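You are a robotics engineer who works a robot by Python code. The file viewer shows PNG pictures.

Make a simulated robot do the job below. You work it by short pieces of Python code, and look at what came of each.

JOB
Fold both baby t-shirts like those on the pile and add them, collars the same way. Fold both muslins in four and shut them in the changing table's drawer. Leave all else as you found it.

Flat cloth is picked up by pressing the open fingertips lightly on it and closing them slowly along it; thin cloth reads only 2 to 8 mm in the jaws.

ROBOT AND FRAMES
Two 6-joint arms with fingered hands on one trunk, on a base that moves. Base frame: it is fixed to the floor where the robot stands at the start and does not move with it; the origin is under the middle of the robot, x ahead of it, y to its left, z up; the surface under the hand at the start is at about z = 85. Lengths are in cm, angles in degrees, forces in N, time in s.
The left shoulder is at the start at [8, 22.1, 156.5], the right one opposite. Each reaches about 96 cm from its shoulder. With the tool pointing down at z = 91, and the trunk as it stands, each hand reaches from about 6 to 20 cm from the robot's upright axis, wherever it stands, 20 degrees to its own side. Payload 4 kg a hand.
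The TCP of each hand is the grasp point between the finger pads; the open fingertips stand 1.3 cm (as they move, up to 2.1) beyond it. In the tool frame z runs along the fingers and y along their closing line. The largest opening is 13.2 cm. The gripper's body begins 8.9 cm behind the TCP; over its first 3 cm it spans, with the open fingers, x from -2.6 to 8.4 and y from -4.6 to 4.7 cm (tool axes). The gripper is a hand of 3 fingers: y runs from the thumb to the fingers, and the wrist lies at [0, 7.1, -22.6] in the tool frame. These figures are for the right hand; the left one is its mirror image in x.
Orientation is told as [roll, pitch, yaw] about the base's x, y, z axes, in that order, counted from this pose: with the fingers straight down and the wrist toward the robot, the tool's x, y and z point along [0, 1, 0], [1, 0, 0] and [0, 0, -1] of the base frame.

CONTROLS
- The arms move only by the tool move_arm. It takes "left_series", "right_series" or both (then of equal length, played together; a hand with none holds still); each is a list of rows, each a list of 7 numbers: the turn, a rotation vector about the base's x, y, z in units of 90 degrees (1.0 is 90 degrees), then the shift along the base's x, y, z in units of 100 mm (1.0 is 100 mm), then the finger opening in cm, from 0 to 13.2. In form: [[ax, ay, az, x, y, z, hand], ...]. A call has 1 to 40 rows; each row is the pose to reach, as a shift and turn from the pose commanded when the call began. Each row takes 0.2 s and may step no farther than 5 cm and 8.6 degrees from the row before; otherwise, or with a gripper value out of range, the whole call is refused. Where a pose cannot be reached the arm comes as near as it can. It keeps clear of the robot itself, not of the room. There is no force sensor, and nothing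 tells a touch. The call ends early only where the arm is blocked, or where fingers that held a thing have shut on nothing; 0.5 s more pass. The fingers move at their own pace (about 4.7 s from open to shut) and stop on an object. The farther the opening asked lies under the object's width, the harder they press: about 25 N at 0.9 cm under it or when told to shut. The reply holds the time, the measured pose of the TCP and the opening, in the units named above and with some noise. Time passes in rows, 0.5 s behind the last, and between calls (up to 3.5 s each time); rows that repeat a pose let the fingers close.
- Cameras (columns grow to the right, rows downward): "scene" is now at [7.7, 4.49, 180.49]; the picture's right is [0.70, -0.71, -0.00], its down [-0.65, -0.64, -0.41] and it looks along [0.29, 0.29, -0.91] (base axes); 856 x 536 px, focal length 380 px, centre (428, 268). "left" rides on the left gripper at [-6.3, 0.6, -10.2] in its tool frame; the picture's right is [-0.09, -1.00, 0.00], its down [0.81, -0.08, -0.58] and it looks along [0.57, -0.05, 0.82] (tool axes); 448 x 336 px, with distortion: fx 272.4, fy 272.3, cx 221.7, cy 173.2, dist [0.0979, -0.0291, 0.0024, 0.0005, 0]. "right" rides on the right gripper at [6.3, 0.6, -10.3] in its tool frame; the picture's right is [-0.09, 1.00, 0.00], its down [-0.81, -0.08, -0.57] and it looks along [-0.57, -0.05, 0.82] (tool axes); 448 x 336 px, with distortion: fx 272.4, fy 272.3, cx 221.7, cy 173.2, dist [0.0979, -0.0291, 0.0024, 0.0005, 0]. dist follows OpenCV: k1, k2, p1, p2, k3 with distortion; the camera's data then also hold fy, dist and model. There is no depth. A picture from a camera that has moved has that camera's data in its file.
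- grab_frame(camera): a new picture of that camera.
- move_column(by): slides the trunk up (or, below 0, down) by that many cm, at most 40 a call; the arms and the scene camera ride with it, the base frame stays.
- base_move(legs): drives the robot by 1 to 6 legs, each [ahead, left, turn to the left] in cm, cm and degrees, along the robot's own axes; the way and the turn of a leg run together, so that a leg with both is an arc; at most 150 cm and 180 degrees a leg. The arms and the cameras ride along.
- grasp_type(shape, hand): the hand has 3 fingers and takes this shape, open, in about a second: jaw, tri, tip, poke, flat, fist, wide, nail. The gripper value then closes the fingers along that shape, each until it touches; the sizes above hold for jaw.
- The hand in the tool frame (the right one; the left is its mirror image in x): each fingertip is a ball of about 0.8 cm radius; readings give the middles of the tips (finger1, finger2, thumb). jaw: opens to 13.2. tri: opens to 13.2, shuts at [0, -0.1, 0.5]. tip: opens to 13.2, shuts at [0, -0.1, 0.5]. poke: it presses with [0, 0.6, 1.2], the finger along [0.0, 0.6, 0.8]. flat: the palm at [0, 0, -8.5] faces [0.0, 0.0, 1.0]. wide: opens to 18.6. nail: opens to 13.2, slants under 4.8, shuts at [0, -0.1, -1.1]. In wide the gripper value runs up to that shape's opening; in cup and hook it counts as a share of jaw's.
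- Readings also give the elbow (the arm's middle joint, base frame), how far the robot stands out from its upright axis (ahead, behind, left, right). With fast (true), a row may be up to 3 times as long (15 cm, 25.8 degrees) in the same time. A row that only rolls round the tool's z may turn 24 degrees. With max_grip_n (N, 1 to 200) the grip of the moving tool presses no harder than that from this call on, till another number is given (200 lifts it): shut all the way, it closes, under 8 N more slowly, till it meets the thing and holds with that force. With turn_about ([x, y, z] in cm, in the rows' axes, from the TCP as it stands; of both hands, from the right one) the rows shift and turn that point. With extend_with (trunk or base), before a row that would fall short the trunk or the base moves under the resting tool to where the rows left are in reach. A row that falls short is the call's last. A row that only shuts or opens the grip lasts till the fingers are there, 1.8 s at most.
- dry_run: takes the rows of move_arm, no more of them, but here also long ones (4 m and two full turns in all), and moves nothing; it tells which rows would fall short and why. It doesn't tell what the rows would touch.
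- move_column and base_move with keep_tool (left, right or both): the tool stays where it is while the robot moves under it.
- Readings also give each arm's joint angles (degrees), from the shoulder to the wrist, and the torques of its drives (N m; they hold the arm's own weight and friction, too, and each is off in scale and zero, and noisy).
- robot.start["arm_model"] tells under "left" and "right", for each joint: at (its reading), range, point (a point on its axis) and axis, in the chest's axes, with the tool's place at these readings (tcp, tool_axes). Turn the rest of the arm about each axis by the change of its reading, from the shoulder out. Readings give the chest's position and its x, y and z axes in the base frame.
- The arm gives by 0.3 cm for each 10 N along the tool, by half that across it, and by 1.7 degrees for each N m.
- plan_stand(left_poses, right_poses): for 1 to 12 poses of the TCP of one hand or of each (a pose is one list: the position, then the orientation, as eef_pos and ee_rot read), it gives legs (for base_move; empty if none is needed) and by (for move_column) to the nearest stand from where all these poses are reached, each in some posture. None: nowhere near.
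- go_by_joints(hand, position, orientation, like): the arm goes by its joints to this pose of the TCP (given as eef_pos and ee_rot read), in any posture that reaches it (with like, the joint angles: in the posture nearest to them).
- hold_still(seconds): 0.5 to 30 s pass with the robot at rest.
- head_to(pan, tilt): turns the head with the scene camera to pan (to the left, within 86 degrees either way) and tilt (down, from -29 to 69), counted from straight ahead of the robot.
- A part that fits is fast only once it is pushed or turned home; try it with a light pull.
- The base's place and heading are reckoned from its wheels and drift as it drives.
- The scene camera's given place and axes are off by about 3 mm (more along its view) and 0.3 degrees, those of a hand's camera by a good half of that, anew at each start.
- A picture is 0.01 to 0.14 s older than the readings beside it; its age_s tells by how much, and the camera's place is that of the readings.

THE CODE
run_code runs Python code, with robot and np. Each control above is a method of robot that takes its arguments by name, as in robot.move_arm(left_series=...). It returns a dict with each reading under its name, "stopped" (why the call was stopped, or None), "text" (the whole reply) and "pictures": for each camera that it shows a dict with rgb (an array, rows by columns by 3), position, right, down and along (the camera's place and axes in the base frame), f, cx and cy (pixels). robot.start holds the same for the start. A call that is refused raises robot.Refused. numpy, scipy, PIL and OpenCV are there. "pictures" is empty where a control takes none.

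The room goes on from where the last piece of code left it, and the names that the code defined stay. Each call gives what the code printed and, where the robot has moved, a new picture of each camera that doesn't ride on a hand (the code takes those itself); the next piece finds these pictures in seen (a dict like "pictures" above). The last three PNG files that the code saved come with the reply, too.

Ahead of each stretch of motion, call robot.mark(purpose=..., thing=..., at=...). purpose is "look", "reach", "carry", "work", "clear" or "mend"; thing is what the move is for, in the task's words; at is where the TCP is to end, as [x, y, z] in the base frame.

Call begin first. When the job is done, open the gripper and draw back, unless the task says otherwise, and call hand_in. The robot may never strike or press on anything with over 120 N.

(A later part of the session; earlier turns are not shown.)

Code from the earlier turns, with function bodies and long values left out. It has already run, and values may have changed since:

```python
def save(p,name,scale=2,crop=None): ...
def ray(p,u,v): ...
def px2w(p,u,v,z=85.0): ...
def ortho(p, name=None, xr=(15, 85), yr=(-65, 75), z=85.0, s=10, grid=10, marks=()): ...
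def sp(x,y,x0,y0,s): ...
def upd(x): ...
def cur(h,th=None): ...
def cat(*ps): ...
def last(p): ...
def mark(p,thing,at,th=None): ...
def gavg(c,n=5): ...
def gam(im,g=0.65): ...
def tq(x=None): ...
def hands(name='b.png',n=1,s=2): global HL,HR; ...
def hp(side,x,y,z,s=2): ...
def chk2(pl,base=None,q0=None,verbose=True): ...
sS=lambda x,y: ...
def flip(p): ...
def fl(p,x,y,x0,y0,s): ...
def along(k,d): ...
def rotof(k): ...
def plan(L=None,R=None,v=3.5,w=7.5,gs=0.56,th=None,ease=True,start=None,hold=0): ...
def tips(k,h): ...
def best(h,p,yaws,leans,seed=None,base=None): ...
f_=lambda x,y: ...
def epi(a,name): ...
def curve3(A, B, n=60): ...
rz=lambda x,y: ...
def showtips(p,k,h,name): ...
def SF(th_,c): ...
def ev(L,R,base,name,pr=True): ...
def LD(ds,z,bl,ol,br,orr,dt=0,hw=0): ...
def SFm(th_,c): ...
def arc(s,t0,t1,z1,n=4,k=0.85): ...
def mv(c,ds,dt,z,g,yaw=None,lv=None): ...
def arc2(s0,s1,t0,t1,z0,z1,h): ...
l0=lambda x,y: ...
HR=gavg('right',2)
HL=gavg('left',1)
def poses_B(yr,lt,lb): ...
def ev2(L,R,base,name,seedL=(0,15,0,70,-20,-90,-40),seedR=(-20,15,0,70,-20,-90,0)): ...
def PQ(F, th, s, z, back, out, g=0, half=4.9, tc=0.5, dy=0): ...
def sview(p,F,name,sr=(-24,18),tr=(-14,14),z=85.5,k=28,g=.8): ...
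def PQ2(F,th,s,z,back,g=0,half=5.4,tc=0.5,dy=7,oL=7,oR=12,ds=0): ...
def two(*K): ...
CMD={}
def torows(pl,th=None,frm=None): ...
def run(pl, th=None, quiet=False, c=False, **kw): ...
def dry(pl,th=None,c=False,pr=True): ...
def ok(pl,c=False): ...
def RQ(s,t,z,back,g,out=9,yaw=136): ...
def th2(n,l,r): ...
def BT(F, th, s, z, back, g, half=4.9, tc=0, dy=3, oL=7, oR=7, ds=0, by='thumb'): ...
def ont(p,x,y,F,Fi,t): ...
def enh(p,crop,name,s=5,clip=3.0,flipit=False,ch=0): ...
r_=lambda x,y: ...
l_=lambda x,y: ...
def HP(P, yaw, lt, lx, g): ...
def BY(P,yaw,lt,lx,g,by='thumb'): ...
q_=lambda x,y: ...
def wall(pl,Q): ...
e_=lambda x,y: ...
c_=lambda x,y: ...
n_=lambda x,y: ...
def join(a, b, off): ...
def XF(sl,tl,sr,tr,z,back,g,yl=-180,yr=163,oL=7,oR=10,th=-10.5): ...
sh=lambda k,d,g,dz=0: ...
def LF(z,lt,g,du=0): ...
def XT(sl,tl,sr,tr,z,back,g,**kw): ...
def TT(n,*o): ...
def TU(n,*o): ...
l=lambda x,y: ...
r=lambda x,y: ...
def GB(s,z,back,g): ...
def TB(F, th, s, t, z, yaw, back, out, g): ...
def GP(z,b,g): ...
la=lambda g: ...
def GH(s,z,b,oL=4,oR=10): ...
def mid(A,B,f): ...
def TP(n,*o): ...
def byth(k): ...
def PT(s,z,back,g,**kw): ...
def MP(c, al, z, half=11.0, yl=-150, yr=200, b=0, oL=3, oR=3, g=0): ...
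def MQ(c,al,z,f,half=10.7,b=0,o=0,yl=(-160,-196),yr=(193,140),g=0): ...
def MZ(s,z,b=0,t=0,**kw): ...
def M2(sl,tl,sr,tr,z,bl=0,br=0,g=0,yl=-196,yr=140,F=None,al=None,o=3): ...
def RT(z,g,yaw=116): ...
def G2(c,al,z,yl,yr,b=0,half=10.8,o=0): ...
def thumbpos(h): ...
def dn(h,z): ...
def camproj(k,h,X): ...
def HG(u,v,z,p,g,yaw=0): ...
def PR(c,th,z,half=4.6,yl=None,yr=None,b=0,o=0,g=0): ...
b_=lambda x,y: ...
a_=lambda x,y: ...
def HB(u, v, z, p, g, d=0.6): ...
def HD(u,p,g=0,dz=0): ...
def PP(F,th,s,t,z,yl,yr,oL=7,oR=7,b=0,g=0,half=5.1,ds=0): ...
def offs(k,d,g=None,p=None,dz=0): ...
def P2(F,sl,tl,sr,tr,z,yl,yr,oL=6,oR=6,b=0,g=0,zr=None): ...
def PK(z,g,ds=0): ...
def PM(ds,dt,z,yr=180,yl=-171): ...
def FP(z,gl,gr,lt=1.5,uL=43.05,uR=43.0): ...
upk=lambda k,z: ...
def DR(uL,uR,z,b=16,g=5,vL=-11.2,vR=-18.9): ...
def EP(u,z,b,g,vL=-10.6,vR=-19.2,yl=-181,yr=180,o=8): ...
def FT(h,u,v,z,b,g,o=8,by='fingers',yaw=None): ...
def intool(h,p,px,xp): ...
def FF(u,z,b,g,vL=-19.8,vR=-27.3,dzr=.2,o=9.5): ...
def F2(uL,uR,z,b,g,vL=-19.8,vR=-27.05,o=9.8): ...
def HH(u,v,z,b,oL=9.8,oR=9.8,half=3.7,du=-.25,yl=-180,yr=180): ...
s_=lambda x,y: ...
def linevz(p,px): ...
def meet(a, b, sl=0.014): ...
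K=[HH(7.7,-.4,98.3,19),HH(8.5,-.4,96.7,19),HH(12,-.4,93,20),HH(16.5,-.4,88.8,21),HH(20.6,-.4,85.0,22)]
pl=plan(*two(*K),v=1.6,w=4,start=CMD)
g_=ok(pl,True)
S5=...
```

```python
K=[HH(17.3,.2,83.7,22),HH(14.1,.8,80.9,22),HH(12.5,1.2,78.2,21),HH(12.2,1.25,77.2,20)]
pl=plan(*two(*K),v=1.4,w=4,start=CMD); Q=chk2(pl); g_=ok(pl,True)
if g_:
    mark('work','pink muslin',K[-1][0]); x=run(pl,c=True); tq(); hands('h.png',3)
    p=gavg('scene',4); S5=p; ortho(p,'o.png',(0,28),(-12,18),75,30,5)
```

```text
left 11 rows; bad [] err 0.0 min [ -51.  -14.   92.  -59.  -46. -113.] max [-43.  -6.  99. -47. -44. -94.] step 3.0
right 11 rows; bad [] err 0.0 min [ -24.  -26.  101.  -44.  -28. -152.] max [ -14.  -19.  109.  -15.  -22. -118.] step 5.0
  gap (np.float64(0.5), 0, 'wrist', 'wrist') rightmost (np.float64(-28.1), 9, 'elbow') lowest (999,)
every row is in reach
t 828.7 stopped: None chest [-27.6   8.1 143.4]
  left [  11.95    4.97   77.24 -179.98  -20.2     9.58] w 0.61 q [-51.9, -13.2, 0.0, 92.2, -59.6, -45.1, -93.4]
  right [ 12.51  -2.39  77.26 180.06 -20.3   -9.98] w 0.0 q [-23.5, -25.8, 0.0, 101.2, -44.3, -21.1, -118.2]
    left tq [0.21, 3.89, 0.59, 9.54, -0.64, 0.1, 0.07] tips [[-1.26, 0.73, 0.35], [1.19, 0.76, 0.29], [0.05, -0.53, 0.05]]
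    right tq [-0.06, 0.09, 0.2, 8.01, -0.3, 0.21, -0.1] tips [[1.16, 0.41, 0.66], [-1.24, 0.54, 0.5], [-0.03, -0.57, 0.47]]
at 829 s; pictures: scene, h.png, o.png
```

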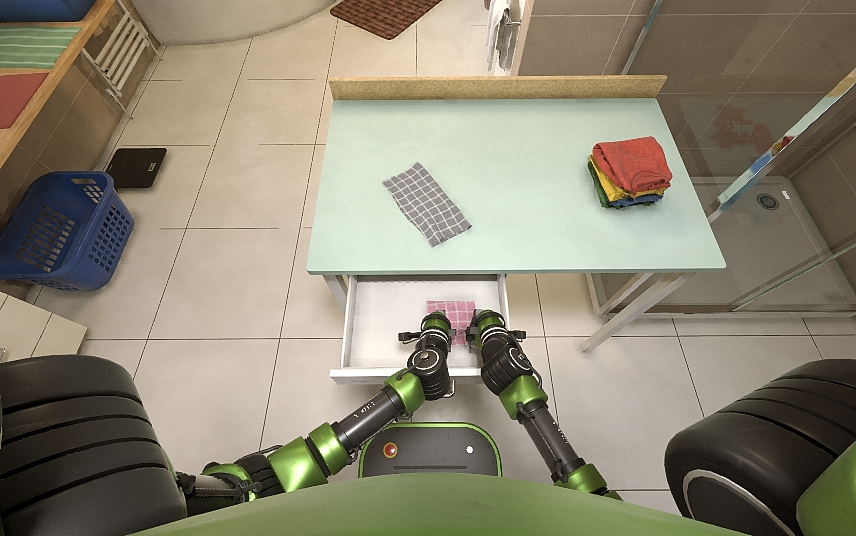

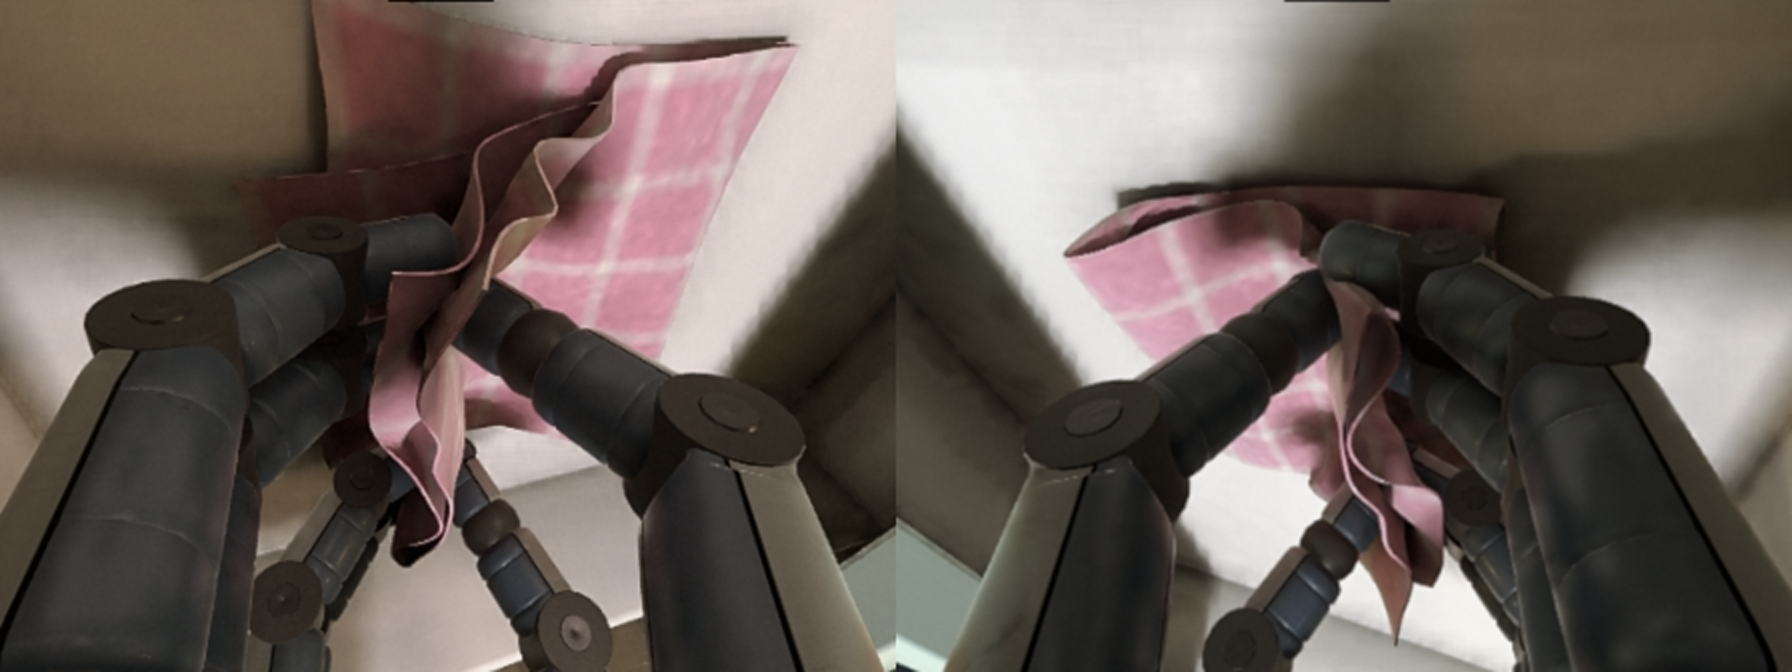

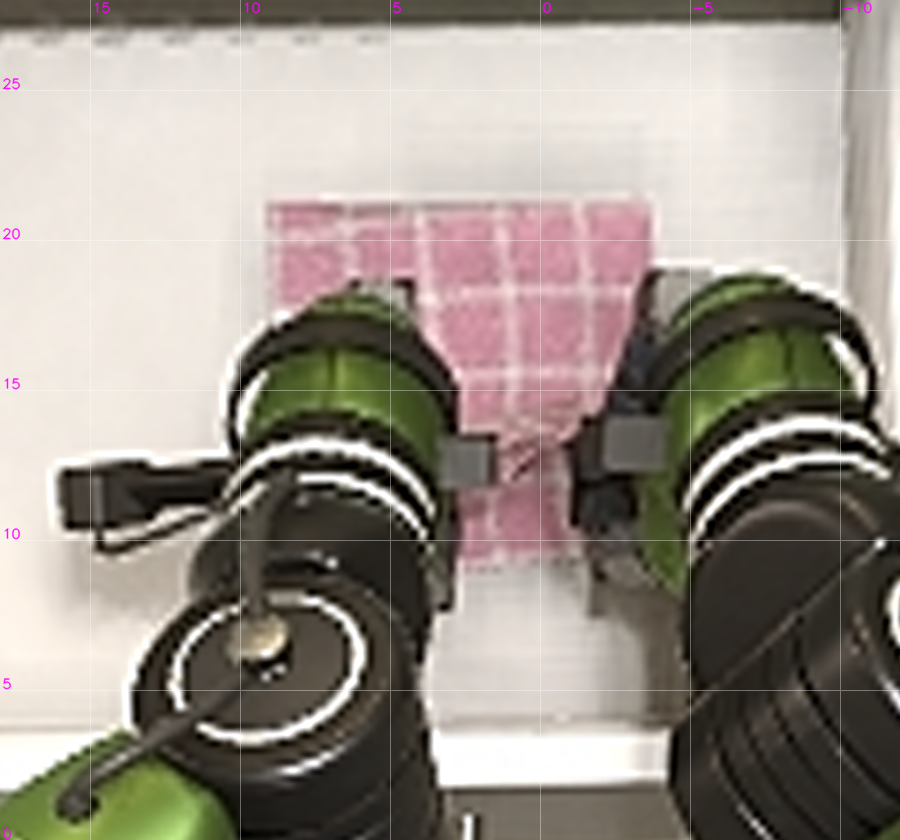

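```python
def fpos(h): t=tips(cur(h),h); return (t[0]+t[1])/2
fl_,fr_=fpos('left'),fpos('right'); print(fl_,fr_)
def RL(du,z,b,g,dv=0,sp_=0,o=9.8): return (FT('left',fl_[0]+du+.2*(du<0),fl_[1]+dv+sp_,z,b,g,o),FT('right',fr_[0]+du-.2*(du<0),fr_[1]+dv-sp_,z,b,g,o))
p1=plan(*two(RL(0,76.5,20,1.2),RL(-.3,76.5,19,2.6)),v=.8,gs=.5,start=CMD,ease=False)
p2=plan(*two(RL(-2.3,76.8,15,2.7),RL(-3.0,78.3,11,2.8),RL(-3.0,81,10,3),RL(-1.5,86,10,3.2,1.5,.5)),v=1.1,w=3,start=last(p1))
pl=cat(p1,p2); Q=chk2(pl); g_=ok(pl,True)
if g_:
    mark('clear','pink muslin',last(p2)['left']); x=run(pl,c=True); hands('h.png',3)
    p=gavg('scene',4); S5=p; ortho(p,'o.png',(0,28),(-12,18),75,30,5)
```

```text
[11.35  4.9  76.5 ] [11.95 -2.3  76.5 ]
left 19 rows; bad [] err 0.0 min [ -51.  -14.   92.  -59.  -57. -128.] max [-42. -12. 113. -30. -43. -94.] step 5.0
right 19 rows; bad [] err 0.0 min [ -23.  -25.  101.  -43.  -48. -149.] max [ -21.  -23.  120.  -14.  -22. -120.] step 7.0
  gap (np.float64(0.6), 0, 'box', 'box') rightmost (np.float64(-27.9), 0, 'elbow') lowest (999,)
every row is in reach
t 832.9 stopped: None chest [-27.6   8.1 143.4]
  left [  12.39    7.04   86.94 -179.98  -10.15    9.79] w 3.06 q [-43.0, -14.1, 0.0, 113.0, -30.8, -57.1, -126.8]
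  right [ 12.59  -1.37  86.97 179.98 -10.25  -9.69] w 3.1 q [-22.2, -23.7, 0.0, 120.2, -14.8, -47.3, -148.5]
at 833 s; pictures: scene, h.png, o.png
```

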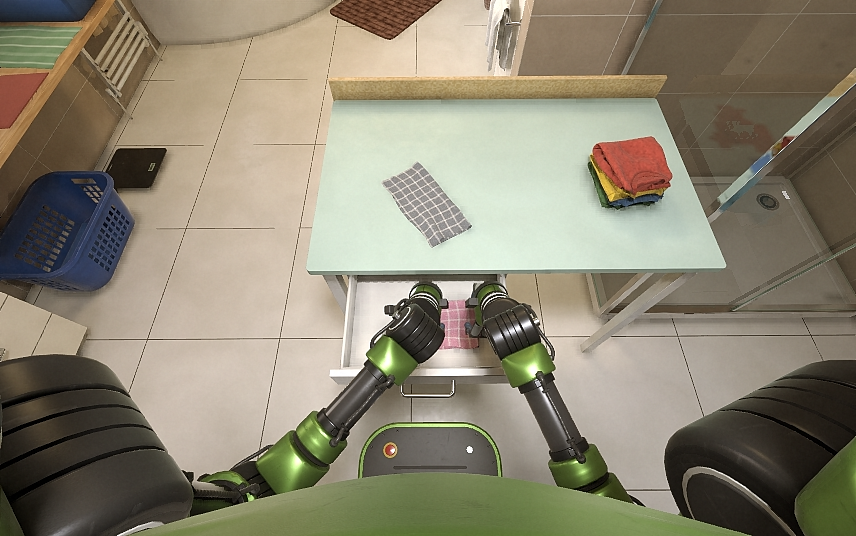

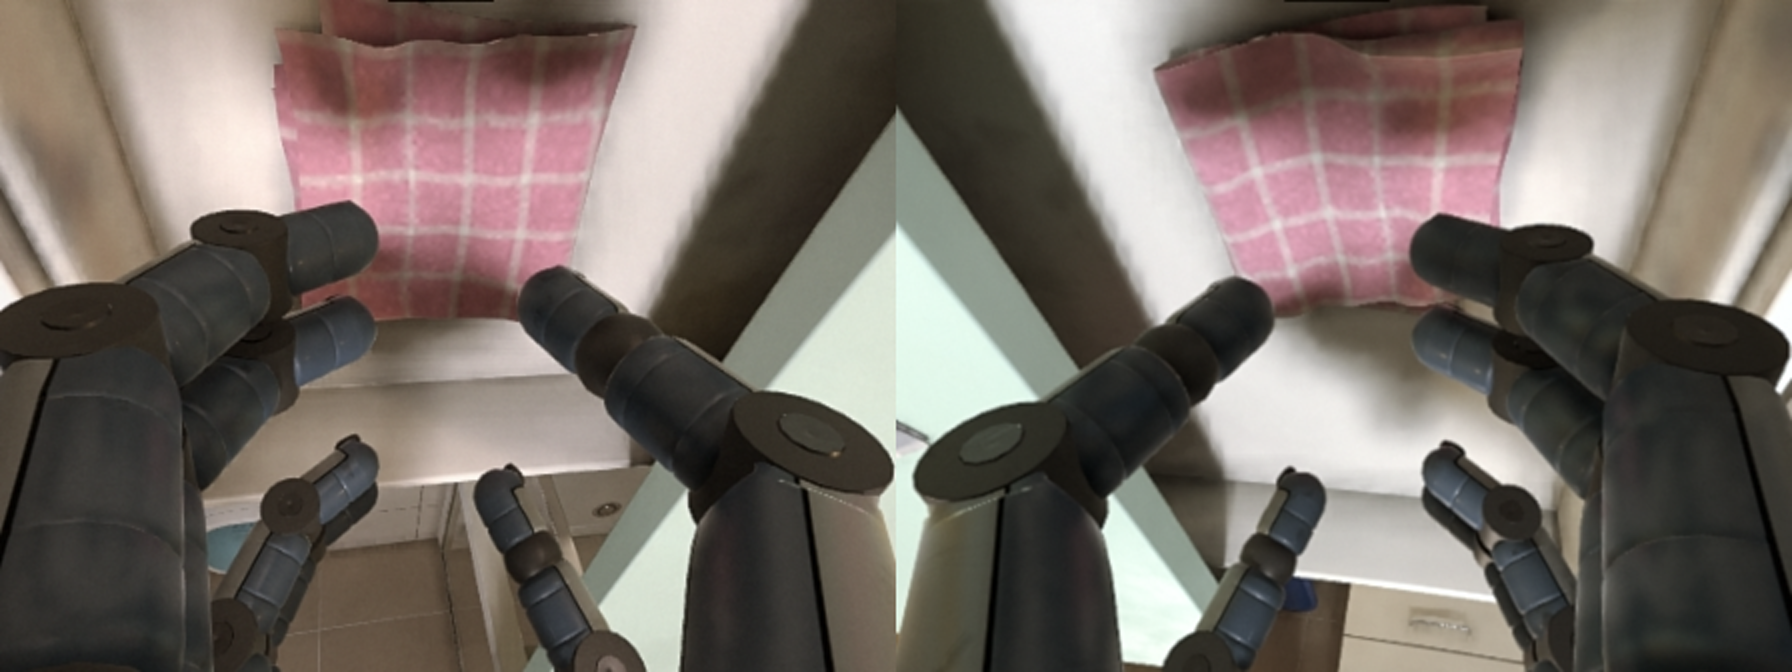

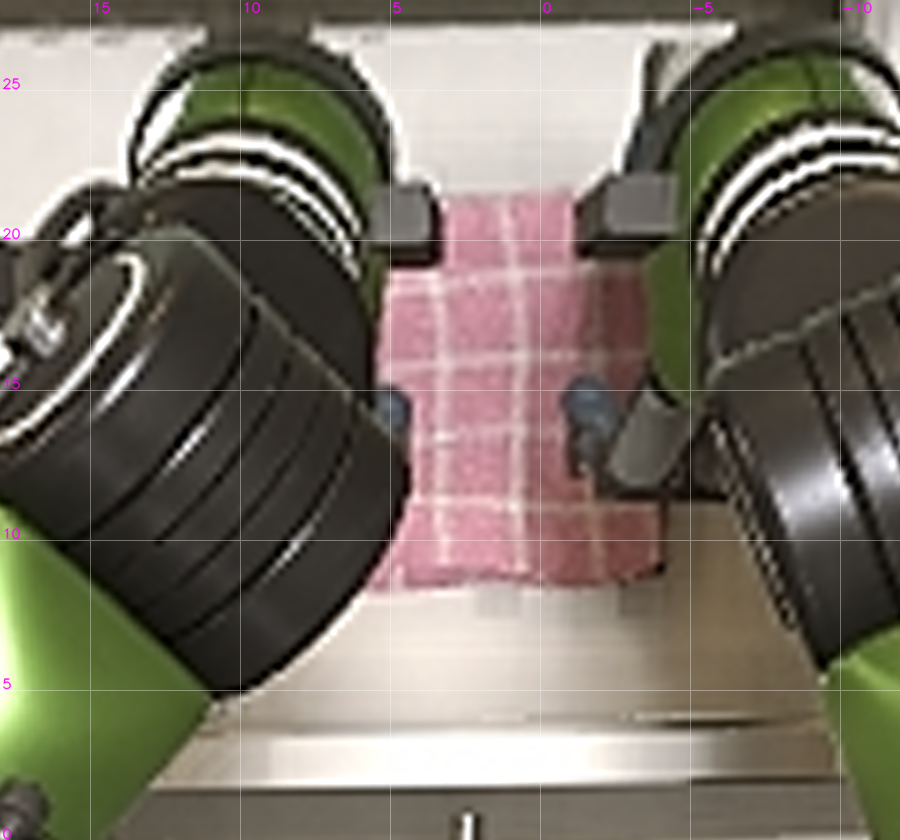

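```python
p=gavg('scene',6); S5=p; ortho(p,'o.png',(22,64),(-8,28),85.3,24,5)
print(px2w(p,320,271,85).round(2),px2w(p,430,270.2,85).round(2))
```

```text
[24.62 35.05 85.  ] [25.05  8.06 85.  ]
at 833 s; pictures: o.png
```

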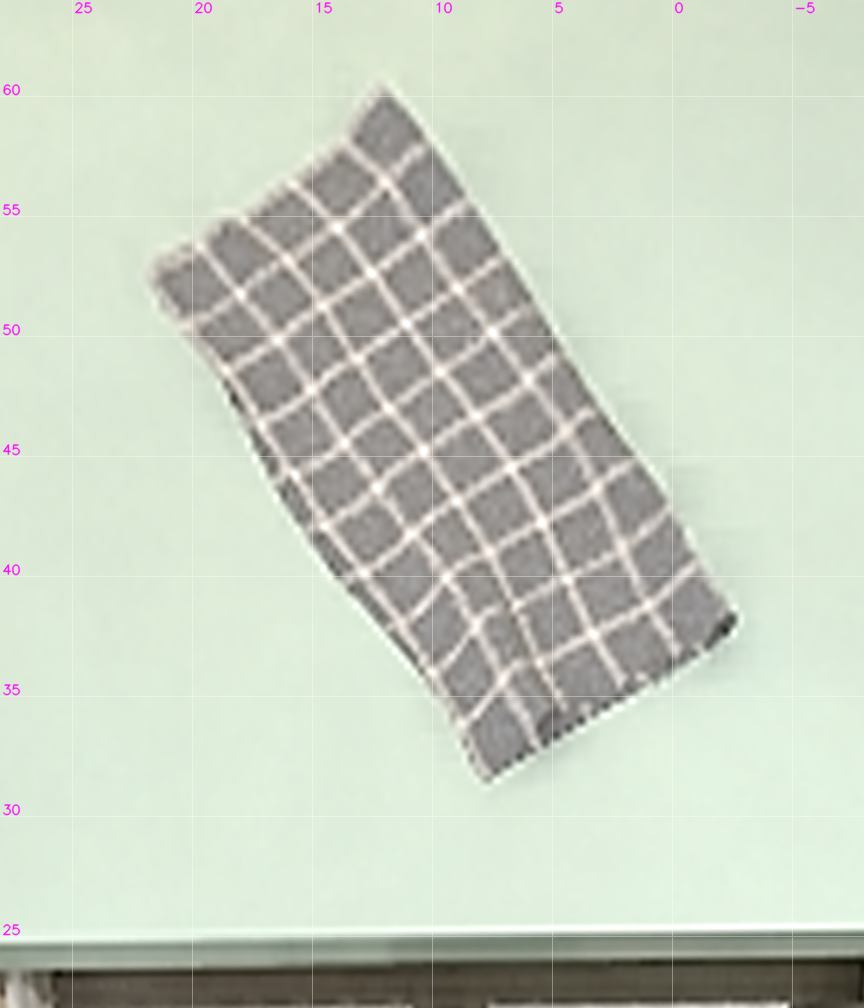

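```python
def LD(u,v,th,z=85.97,b=16,g=4): return BY([u,v,z],-180+th,-b,0,g,by='fingers')
KL=[[19,8,91,-172,-12,6,3.3],LD(33,6,26,90,15,3.8),LD(38.8,5.4,31,87.6),LD(39,5.5,31)]
p1=plan(KL,None,v=2.8,w=6,start=CMD)
p2=plan([LD(34.8,8,17),LD(30.5,10.6,5),LD(28,12,1),LD(26.25,12.4,0)],None,v=1.1,w=4,start=last(p1))
p3=plan([LD(26,12.5,0,87.6,18,4.3),FT('left',21,15,89,30,5.5,4),FT('left',16.5,16.6,86,44,7,8)],None,v=2.2,w=5,start=last(p2))
pL=cat(p1,p2,p3); n=len(pL['left'])
pR=plan(None,[FT('right',12,-1,86.5,25,4.5,9),FT('right',14.5,1,86,40,6.5,9),FT('right',15.5,3,86,45,7,9)],v=1.0,w=3,start=CMD)
pl=join(pL,pR,n-len(pR['right'])); Q=chk2(pl); print(n)
g_=ok({h:K[:40] for h,K in pl.items()},True)
if g_:
    mark('work','grey muslin',LD(26.25,12.4,0)); x=run(pl,c=True); hands('h.png',3)
    p=gavg('scene',4); S5=p; save(p,'s.png',6,(330,170,530,370))
```

```text
left 36 rows; bad [] err 0.0 min [ -41.  -24.   46.  -89.  -70. -144.] max [-26.  36. 114. -29. -26. -81.] step 17.0
right 36 rows; bad [] err 0.0 min [ -39.  -27.  108.  -90.  -48. -149.] max [-22. -23. 120. -14. -29. -78.] step 9.0
  gap (np.float64(1.3), 1, 'wrist', 'wrist') rightmost (np.float64(-29.9), 32, 'elbow') lowest (np.float64(94.5), 27, 'palm')
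36
every row is in reach
t 840.6 stopped: None chest [-27.6   8.2 143.4]
  left [  19.26   16.9    89.43 -179.92  -43.9     7.91] w 6.95 q [-31.2, -24.7, 0.0, 109.2, -88.0, -26.9, -82.0]
  right [ 18.21   2.76  89.46 179.99 -44.84  -8.98] w 6.88 q [-39.0, -24.1, 0.0, 108.1, -90.3, -35.3, -78.2]
at 841 s; pictures: scene, h.png, s.png
```

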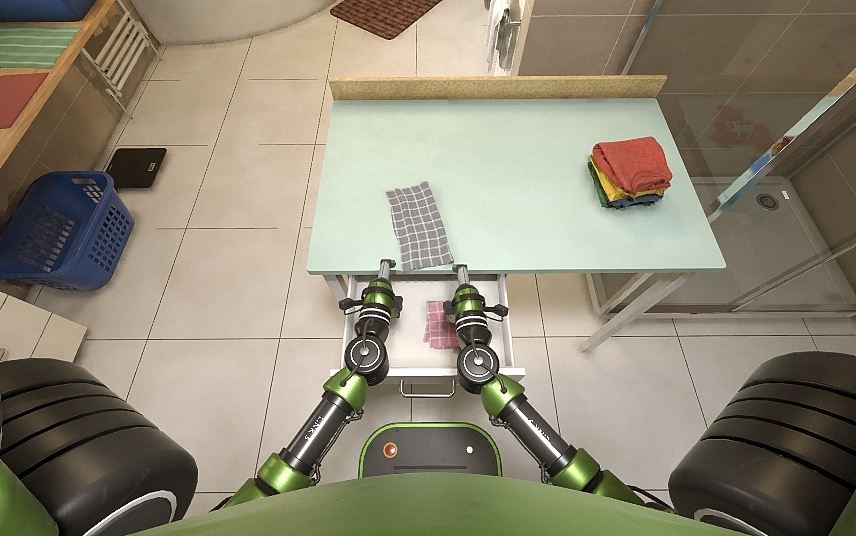

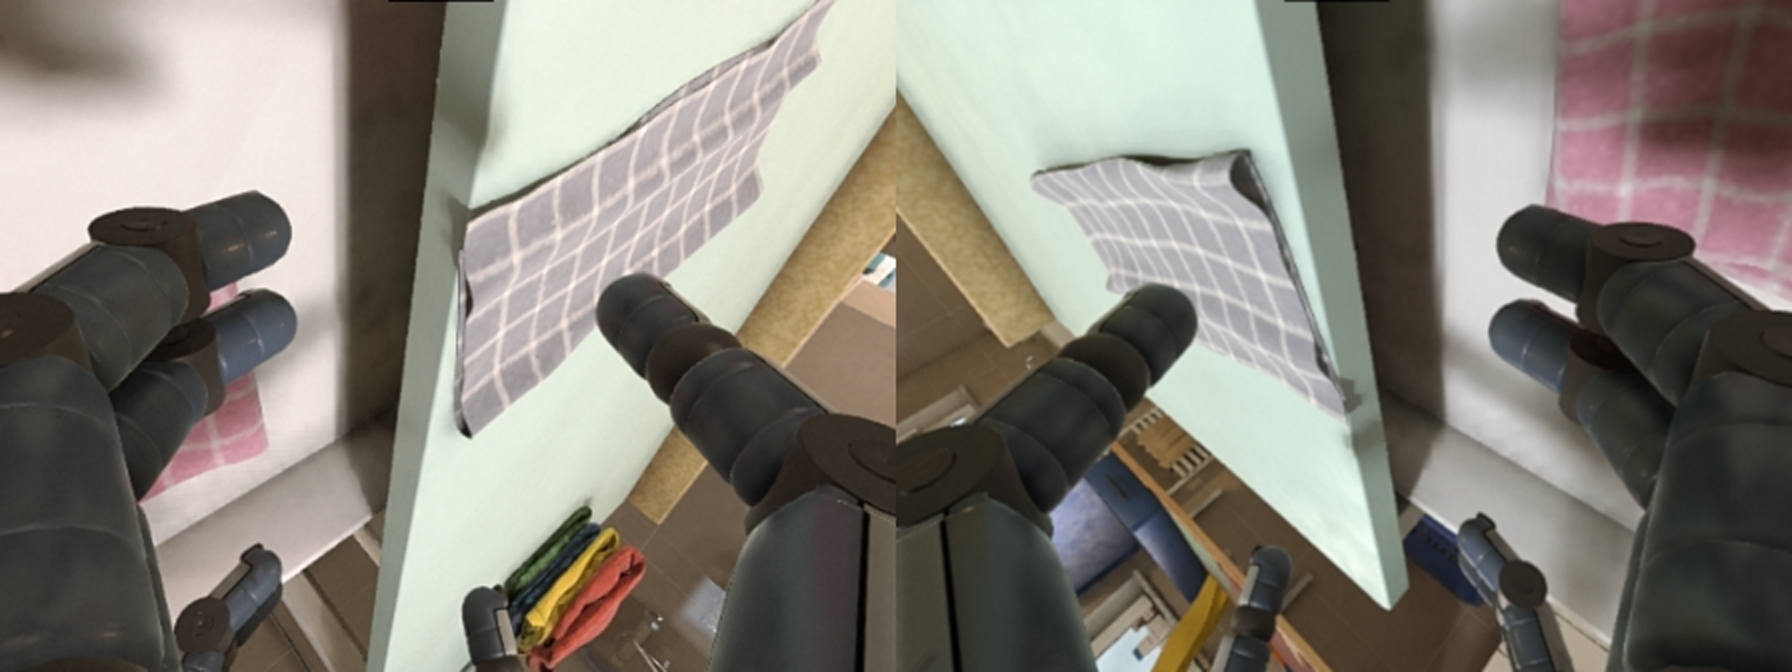

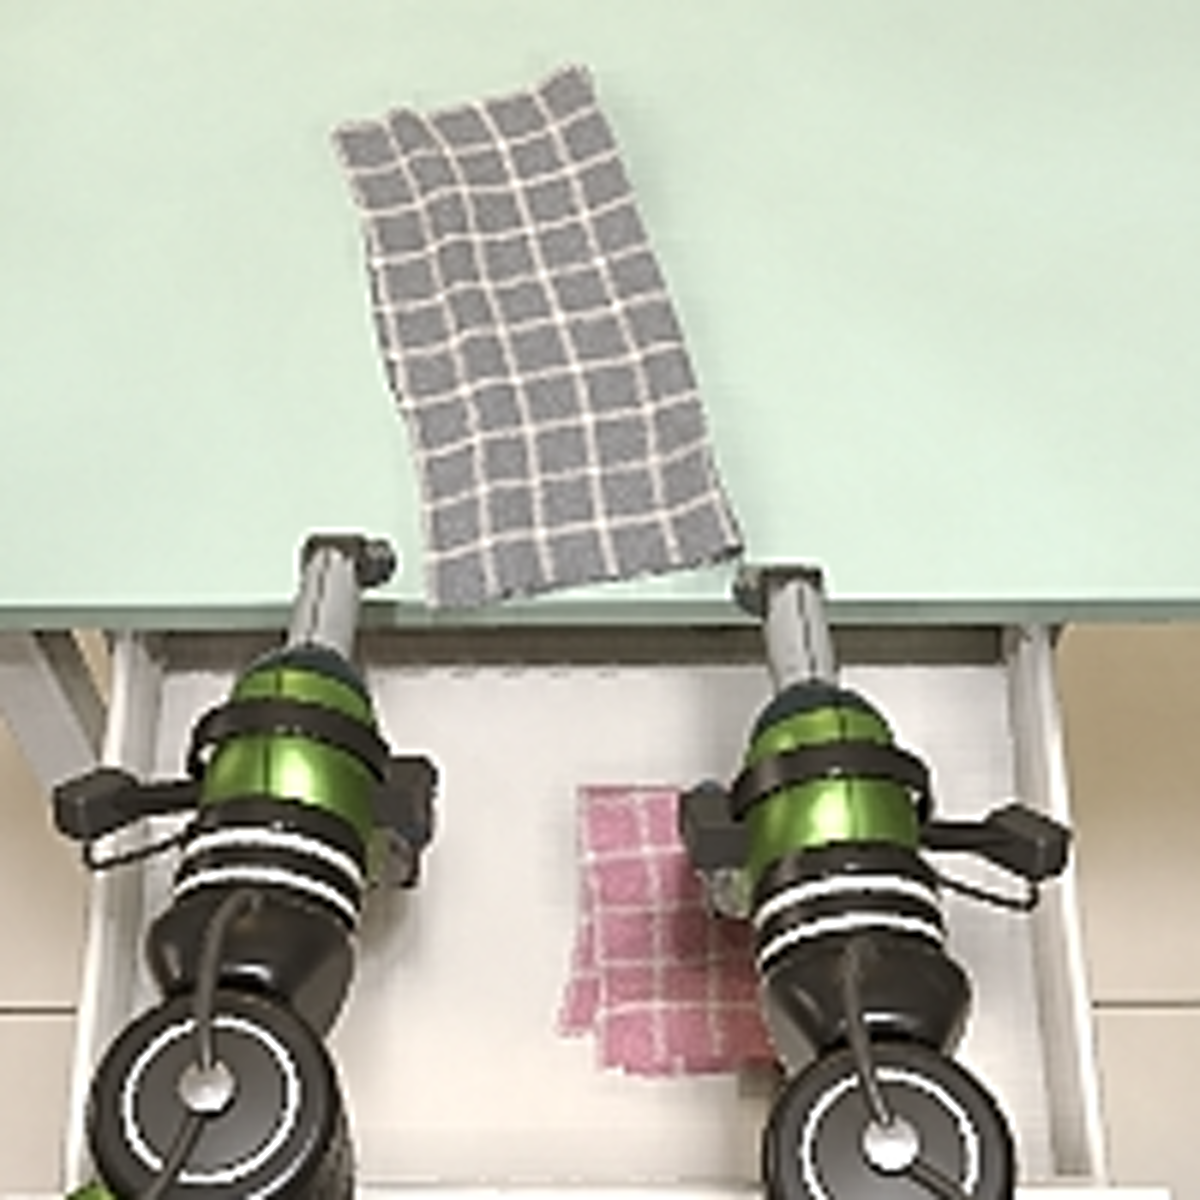

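```python
s_=lambda x,y:(S5,*sp(x,y,330,170,6))
cO=TU('open corner',l(470,213),r(1346,420)); cF=TU('fold corner',l(468,433),r(1243,153)); print(px2w(S5,*s_(428,607)[1:],85.2).round(1),px2w(S5,*s_(743,553)[1:],85.6).round(1))
th=np.degrees(np.arctan2(cF[0]-cO[0],cO[1]-cF[1])); c=(cO+cF)[:2]/2; print(th,c); F_,Fi_=SFm(th,c)
def TH2(F,s,z,b=53,g=8.2,half=3.9,o=8.5): return (FT('left',*F(s,half),z,b,g,o,'thumb'),FT('right',*F(s,-half),z,b,g,o,'thumb'))
F1=SFm(0,(20.75,13.3))[0]
for k in (TH2(F_,5.5,85.9),TH2(F1,5.5,85.9)): print(tips(k[0],'left').tolist(),tips(k[1],'right').tolist())
```

```text
open corner [24.8 15.7 85.1] [array([0.2, 0. ]), array([ 0.1, -0. ])]
fold corner [27.2  2.7 85.4] [array([-2.5, -0.7]), array([-3.8,  0.9])]
[24.7 15.2 85.2] [27.1  2.3 85.6]
10.563534222691716 [25.96980913  9.1692333 ]
[[24.7, 12.2, 78.2], [24.9, 14.6, 77.9], [30.6, 14.0, 85.9]] [[26.3, 5.8, 77.9], [26.2, 8.2, 78.2], [32.1, 6.3, 85.9]]
[[20.3, 15.4, 78.2], [20.5, 17.7, 77.9], [26.2, 17.2, 85.9]] [[20.5, 8.9, 77.9], [20.3, 11.2, 78.2], [26.2, 9.4, 85.9]]
at 841 s; pictures: none, as the robot has not moved
```

```python
G_=7.6
Fm=SFm(5,(23.2,11.4))[0]
K0=(FT('left',19,15,83.2,49,7.4,8.5),FT('right',19.3,5.5,83.2,49,7.4,8.7)); K1=(FT('left',22.3,13.8,80.3,53,G_,8.5),FT('right',22.8,6.6,80.3,53,G_,8.5))
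p1=plan(*two(K0,K1,TH2(F_,5.5,87.2,g=G_),TH2(F_,5.5,85.88,g=G_)),v=1.6,w=4,start=CMD)
p2=plan(*two(TH2(Fm,5.5,85.88,g=G_),TH2(F1,5.5,85.88,g=G_)),v=.75,start=last(p1))
p3=plan(*two(TH2(F1,5.5,87.0,56,8.5)),v=.75,start=last(p2))
pl=cat(p1,p2,p3); Q=chk2(pl); print(tips(last(p3)['left'],'left').tolist()); g_=ok(pl,True)
if g_:
    mark('work','grey muslin',last(p2)['left']); x=run(pl,c=True); hands('h.png',3)
    p=gavg('scene',4); S5=p; save(p,'s.png',6,(330,170,530,370))
```

```text
left 24 rows; bad [] err 0.0 min [ -32.  -24.   78. -137.  -38.  -78.] max [-28.  -8. 107. -92. -26. -32.] step 7.0
right 24 rows; bad [] err 0.0 min [ -46.  -23.   73. -124.  -51.  -76.] max [-34.  -4. 106. -92. -36. -43.] step 6.0
  gap (np.float64(-1.8), 23, 'wrist', 'wrist') rightmost (np.float64(-29.3), 0, 'elbow') lowest (999,)
[[20.6, 15.3, 78.7], [20.7, 17.7, 78.4], [26.2, 17.2, 87.0]]
every row is in reach
t 845.8 stopped: None chest [-27.6   8.2 143.4]
  left [  23.07   16.93   83.08 -180.05  -55.81    8.42] w 8.6 q [-29.0, -16.5, 0.0, 84.0, -136.0, -37.9, -33.1]
  right [ 23.07   9.74  83.04 180.1  -55.8   -8.4 ] w 8.53 q [-46.3, -7.8, 0.0, 76.5, -117.7, -51.0, -49.0]
at 846 s; pictures: scene, h.png, s.png
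```

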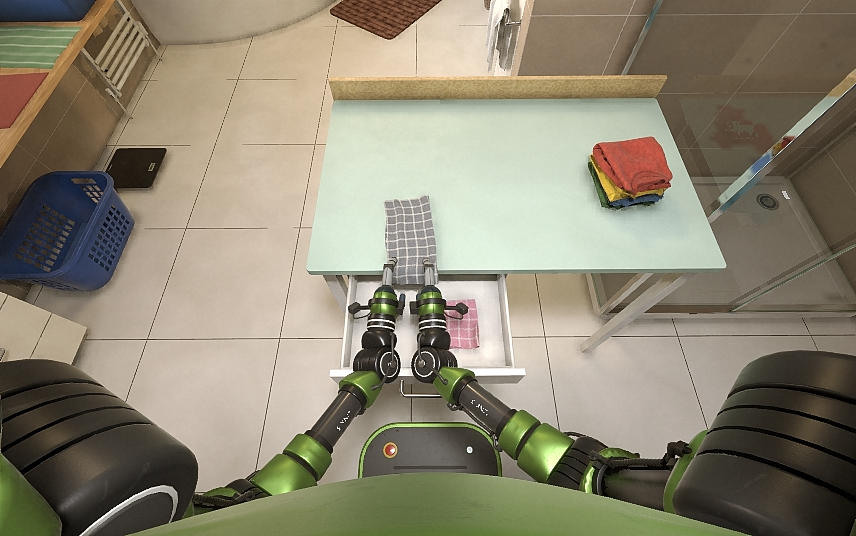

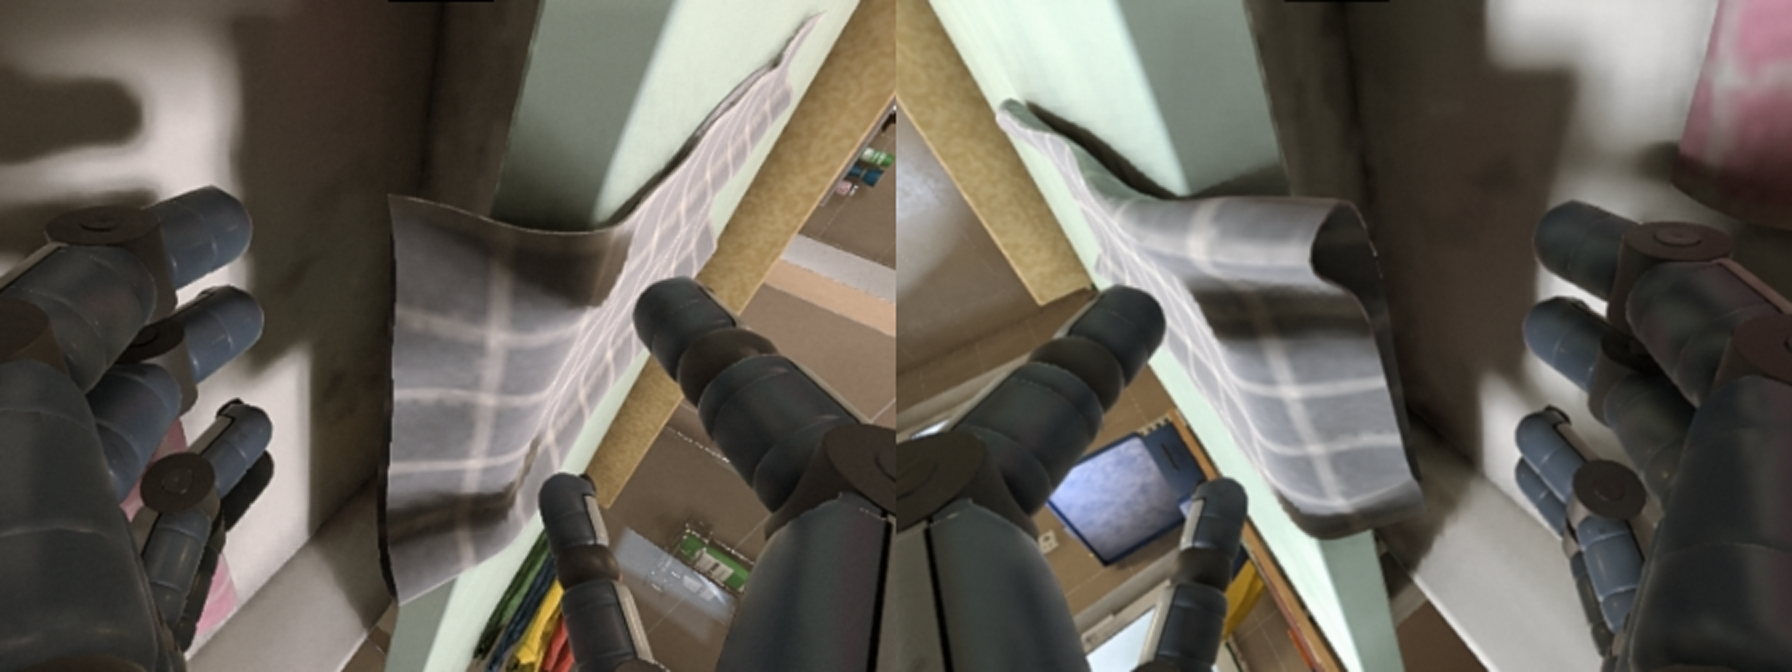

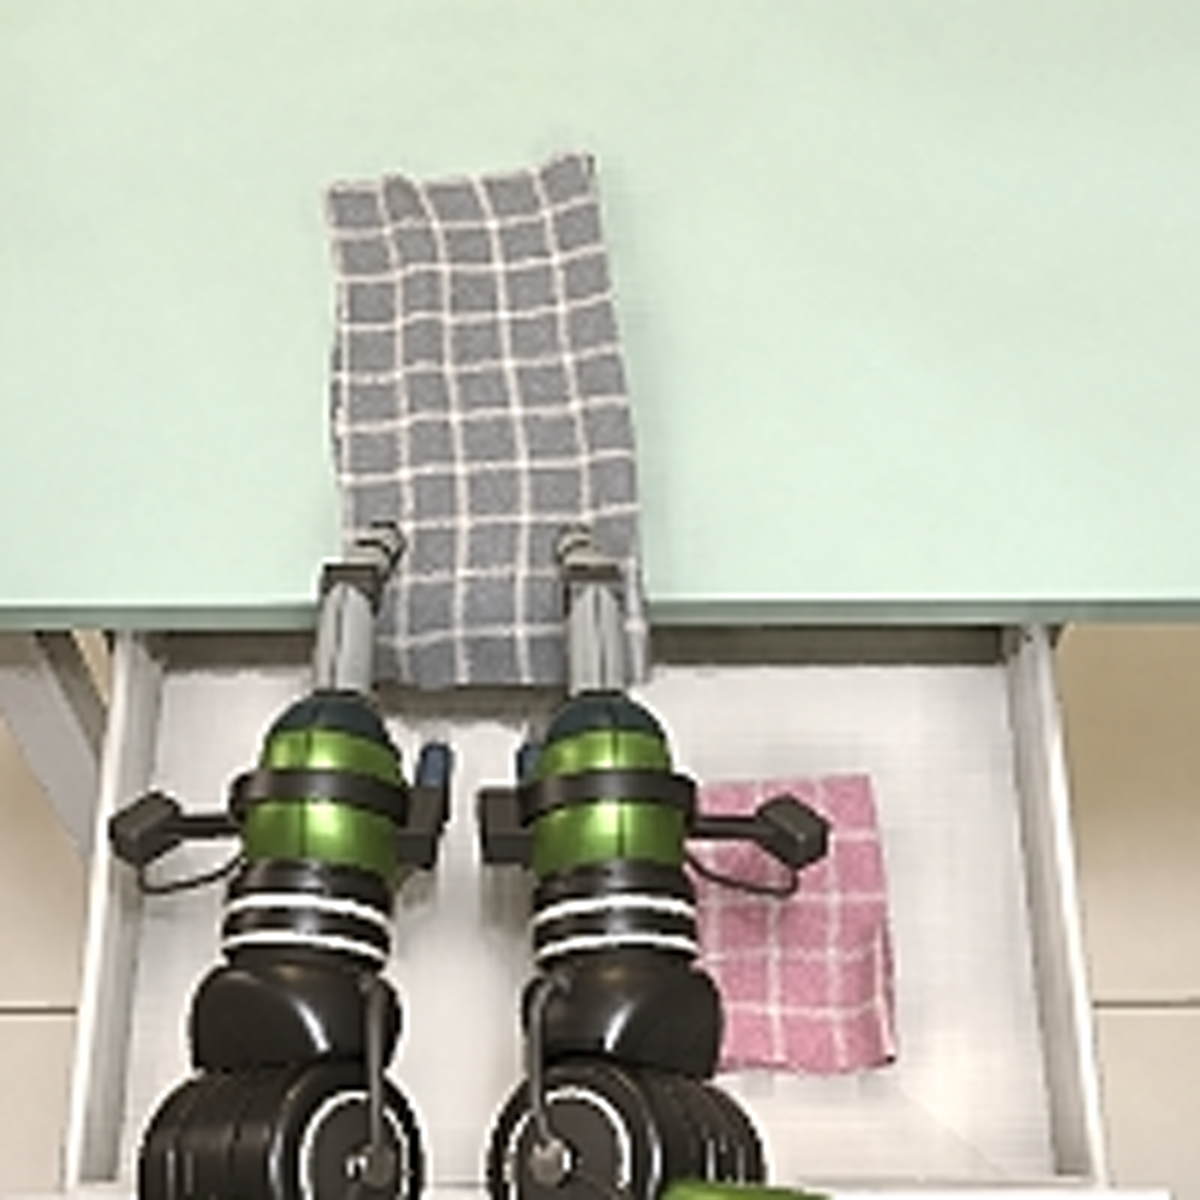

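```python
TU('open corner',l(388,196),r(1425,515)); TU('fold corner top',l(400,603),r(1312,235)); TU('fold corner low',l(382,540),r(1372,235)); TU('line',l(393,398),r(1393,445)); TU('line',l(393,468),r(1382,385))
for px in((1240,200),(1130,200)): print(hp('r',*px,85.6))
print(hp('l',600,232,85.2))
```

```text
open corner [22.8 19.2 81.5] [array([0.6, 0.1]), array([ 0.4, -0. ])]
fold corner top [21.6  6.6 84.2] [array([-2.5, -0.5]), array([-5. ,  1.2])]
fold corner low [22.3  7.6 82.7] [array([-3.2, -0.3]), array([-5.5,  1. ])]
line [22.5 14.2 82.5] [array([0.9, 0.1]), array([ 0.8, -0.1])]
line [22.4 11.6 82.8] [array([-1.3, -0.2]), array([-1.5,  0.2])]
[20.   4.8 85.6]
[26.5  7.  85.6]
[25.1 19.2 85.2]
at 846 s; pictures: none, as the robot has not moved
```

```python
def F3(u,z,b,g): return (FT('left',u,17.15,z,b,g,8.3),FT('right',u,8.75,z+.1,b,g,8.3))
K=[F3(23,78.8,57,8.5),F3(24.3,79.3,57,8.0),F3(24,80.6,57,7.1),F3(23.5,82.1,56,6.0),F3(23.1,83.5,55,4.6)]
pl=plan(*two(*K),v=1.0,w=3,gs=.55,start=CMD); Q=chk2(pl); g_=ok(pl,True)
if g_:
    mark('reach','grey muslin',K[-1][0]); x=run(pl,c=True); hands('h.png',2)
```

```text
left 12 rows; bad [] err 0.0 min [ -28.  -17.   81. -143.  -38.  -38.] max [ -24.  -12.   91. -133.  -31.  -27.] step 2.0
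right 12 rows; bad [] err 0.0 min [ -45.  -10.   74. -123.  -50.  -55.] max [ -40.   -5.   85. -114.  -44.  -45.] step 2.0
  gap (np.float64(-1.4), 0, 'wrist', 'wrist') rightmost (np.float64(-23.9), 11, 'elbow') lowest (999,)
every row is in reach
t 848.7 stopped: None chest [-27.6   8.2 143.4]
  left [  24.55   17.43   86.37 -179.96  -55.22    8.43] w 4.5 q [-26.3, -17.3, 0.0, 91.1, -132.3, -31.2, -38.3]
  right [ 24.58   8.6   86.44 180.11 -55.19  -8.37] w 4.68 q [-42.5, -9.8, 0.0, 85.0, -114.3, -44.6, -55.2]
at 849 s; pictures: scene, h.png
```

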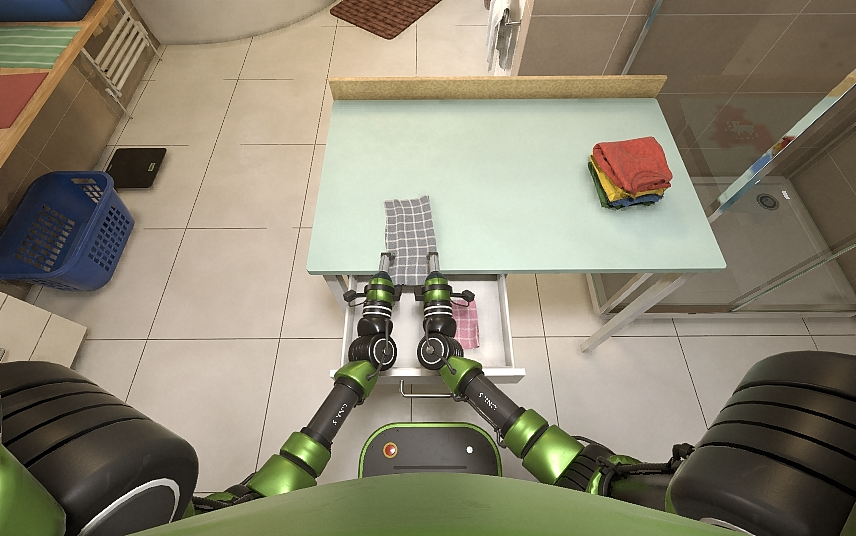

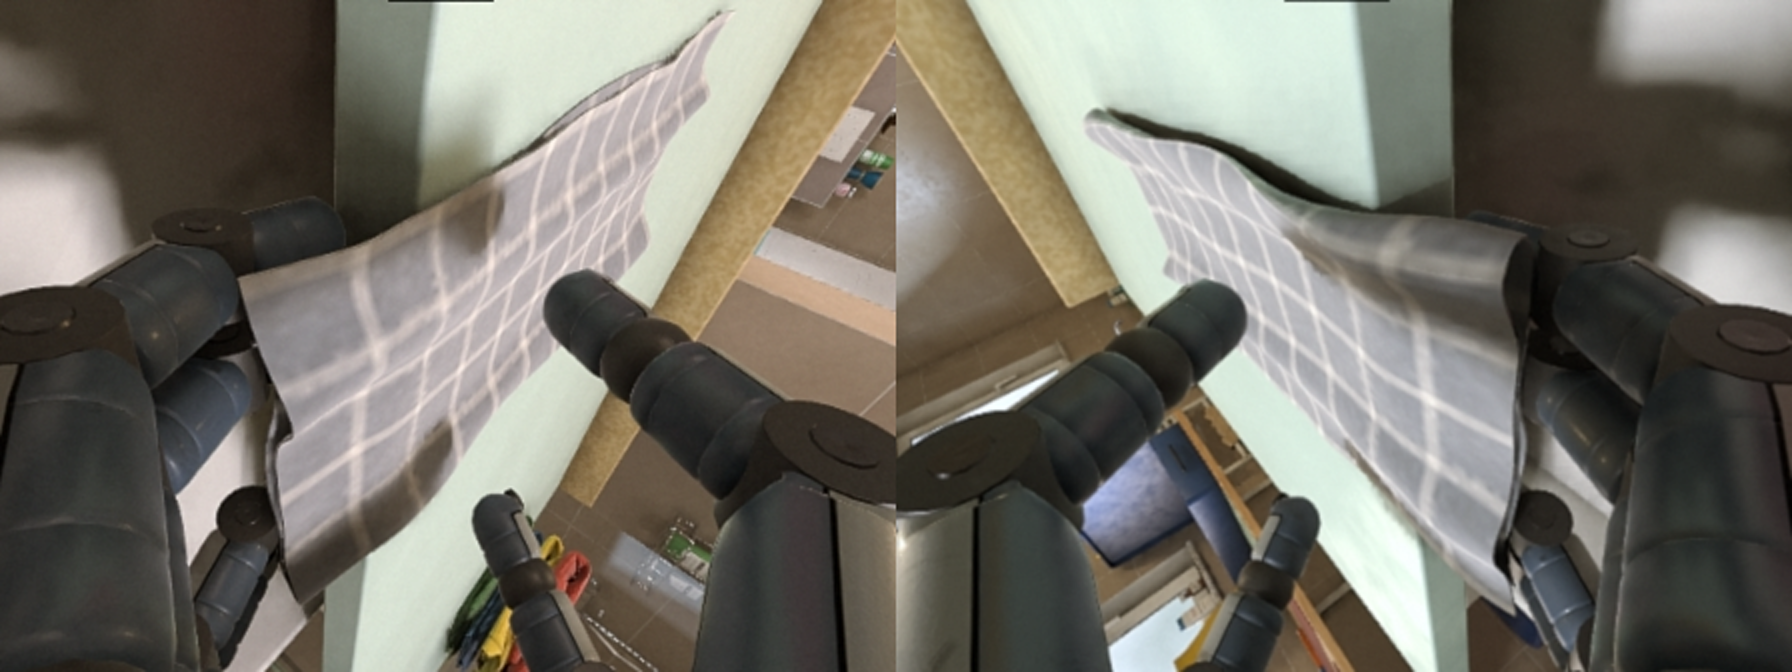

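```python
import inspect
print(CMD)
print(cur('left') if 'left' in CMD else cur('l'))
hands('h.png',3)
```

```text
{'left': array([  24.47238463,   17.41071286,   86.3122214 , -180.        ,  -55.        ,    8.3       ,    4.6       ]), 'right': array([ 24.47238463,   8.48928714,  86.4122214 , 180.        , -55.        ,  -8.3       ,   4.6       ])}
[  24.5510523    17.42615364   86.37       -179.96449144  -55.22417469    8.43159329    4.6       ]
at 849 s; pictures: h.png
```

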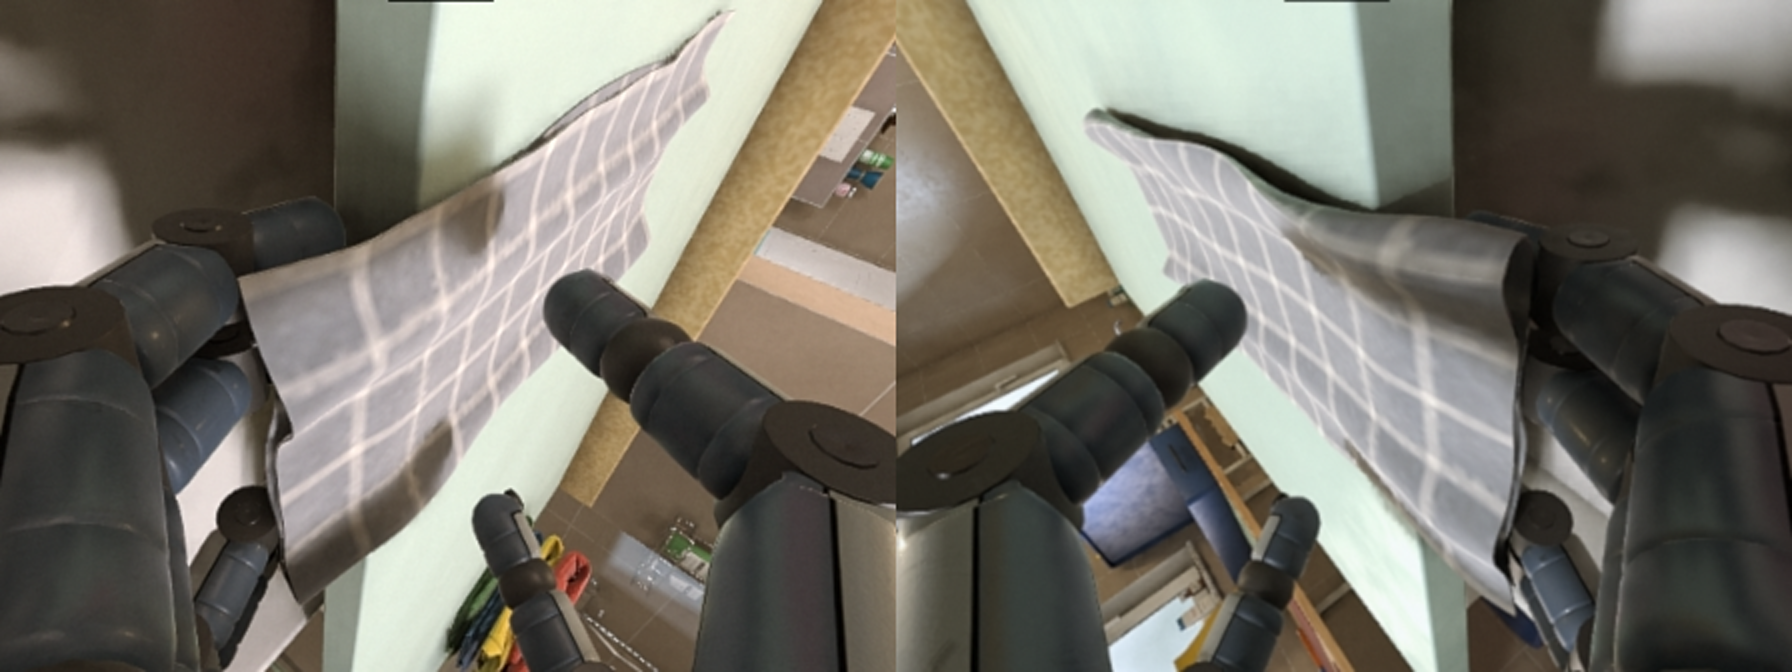

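```python
K=[F3(22.9,84,55,3.2),F3(22.8,84.3,54,1.4),F3(22.8,84.4,54,0)]
pl=plan(*two(*K),v=.9,w=3,gs=.5,start=CMD,ease=False,hold=1)
chk2(pl); print(ok(pl,True))
if ok(pl,True):
    mark('reach','grey muslin',K[-1][0])
    run(pl,c=True)
    hands('h.png',3)
```

```text
left 11 rows; bad [] err 0.0 min [ -28.  -18.   91. -132.  -32.  -40.] max [ -26.  -17.   92. -130.  -31.  -38.] step 1.0
right 11 rows; bad [] err 0.0 min [ -45.  -11.   85. -114.  -46.  -57.] max [ -43.  -10.   85. -112.  -45.  -56.] step 1.0
  gap (np.float64(0.1), 8, 'wrist', 'wrist') rightmost (np.float64(-24.4), 10, 'elbow') lowest (999,)
every row is in reach
True
every row is in reach
t 851.5 stopped: None chest [-27.6   8.2 143.4]
  left [  22.91   17.27   85.38 -179.87  -54.23    8.44] w 0.0 q [-28.2, -18.7, 0.0, 91.1, -130.2, -32.8, -39.6]
  right [ 22.9    8.74  85.5  180.02 -54.19  -8.23] w 0.0 q [-44.9, -11.0, 0.0, 85.1, -112.5, -46.6, -55.9]
at 852 s; pictures: scene, h.png
```

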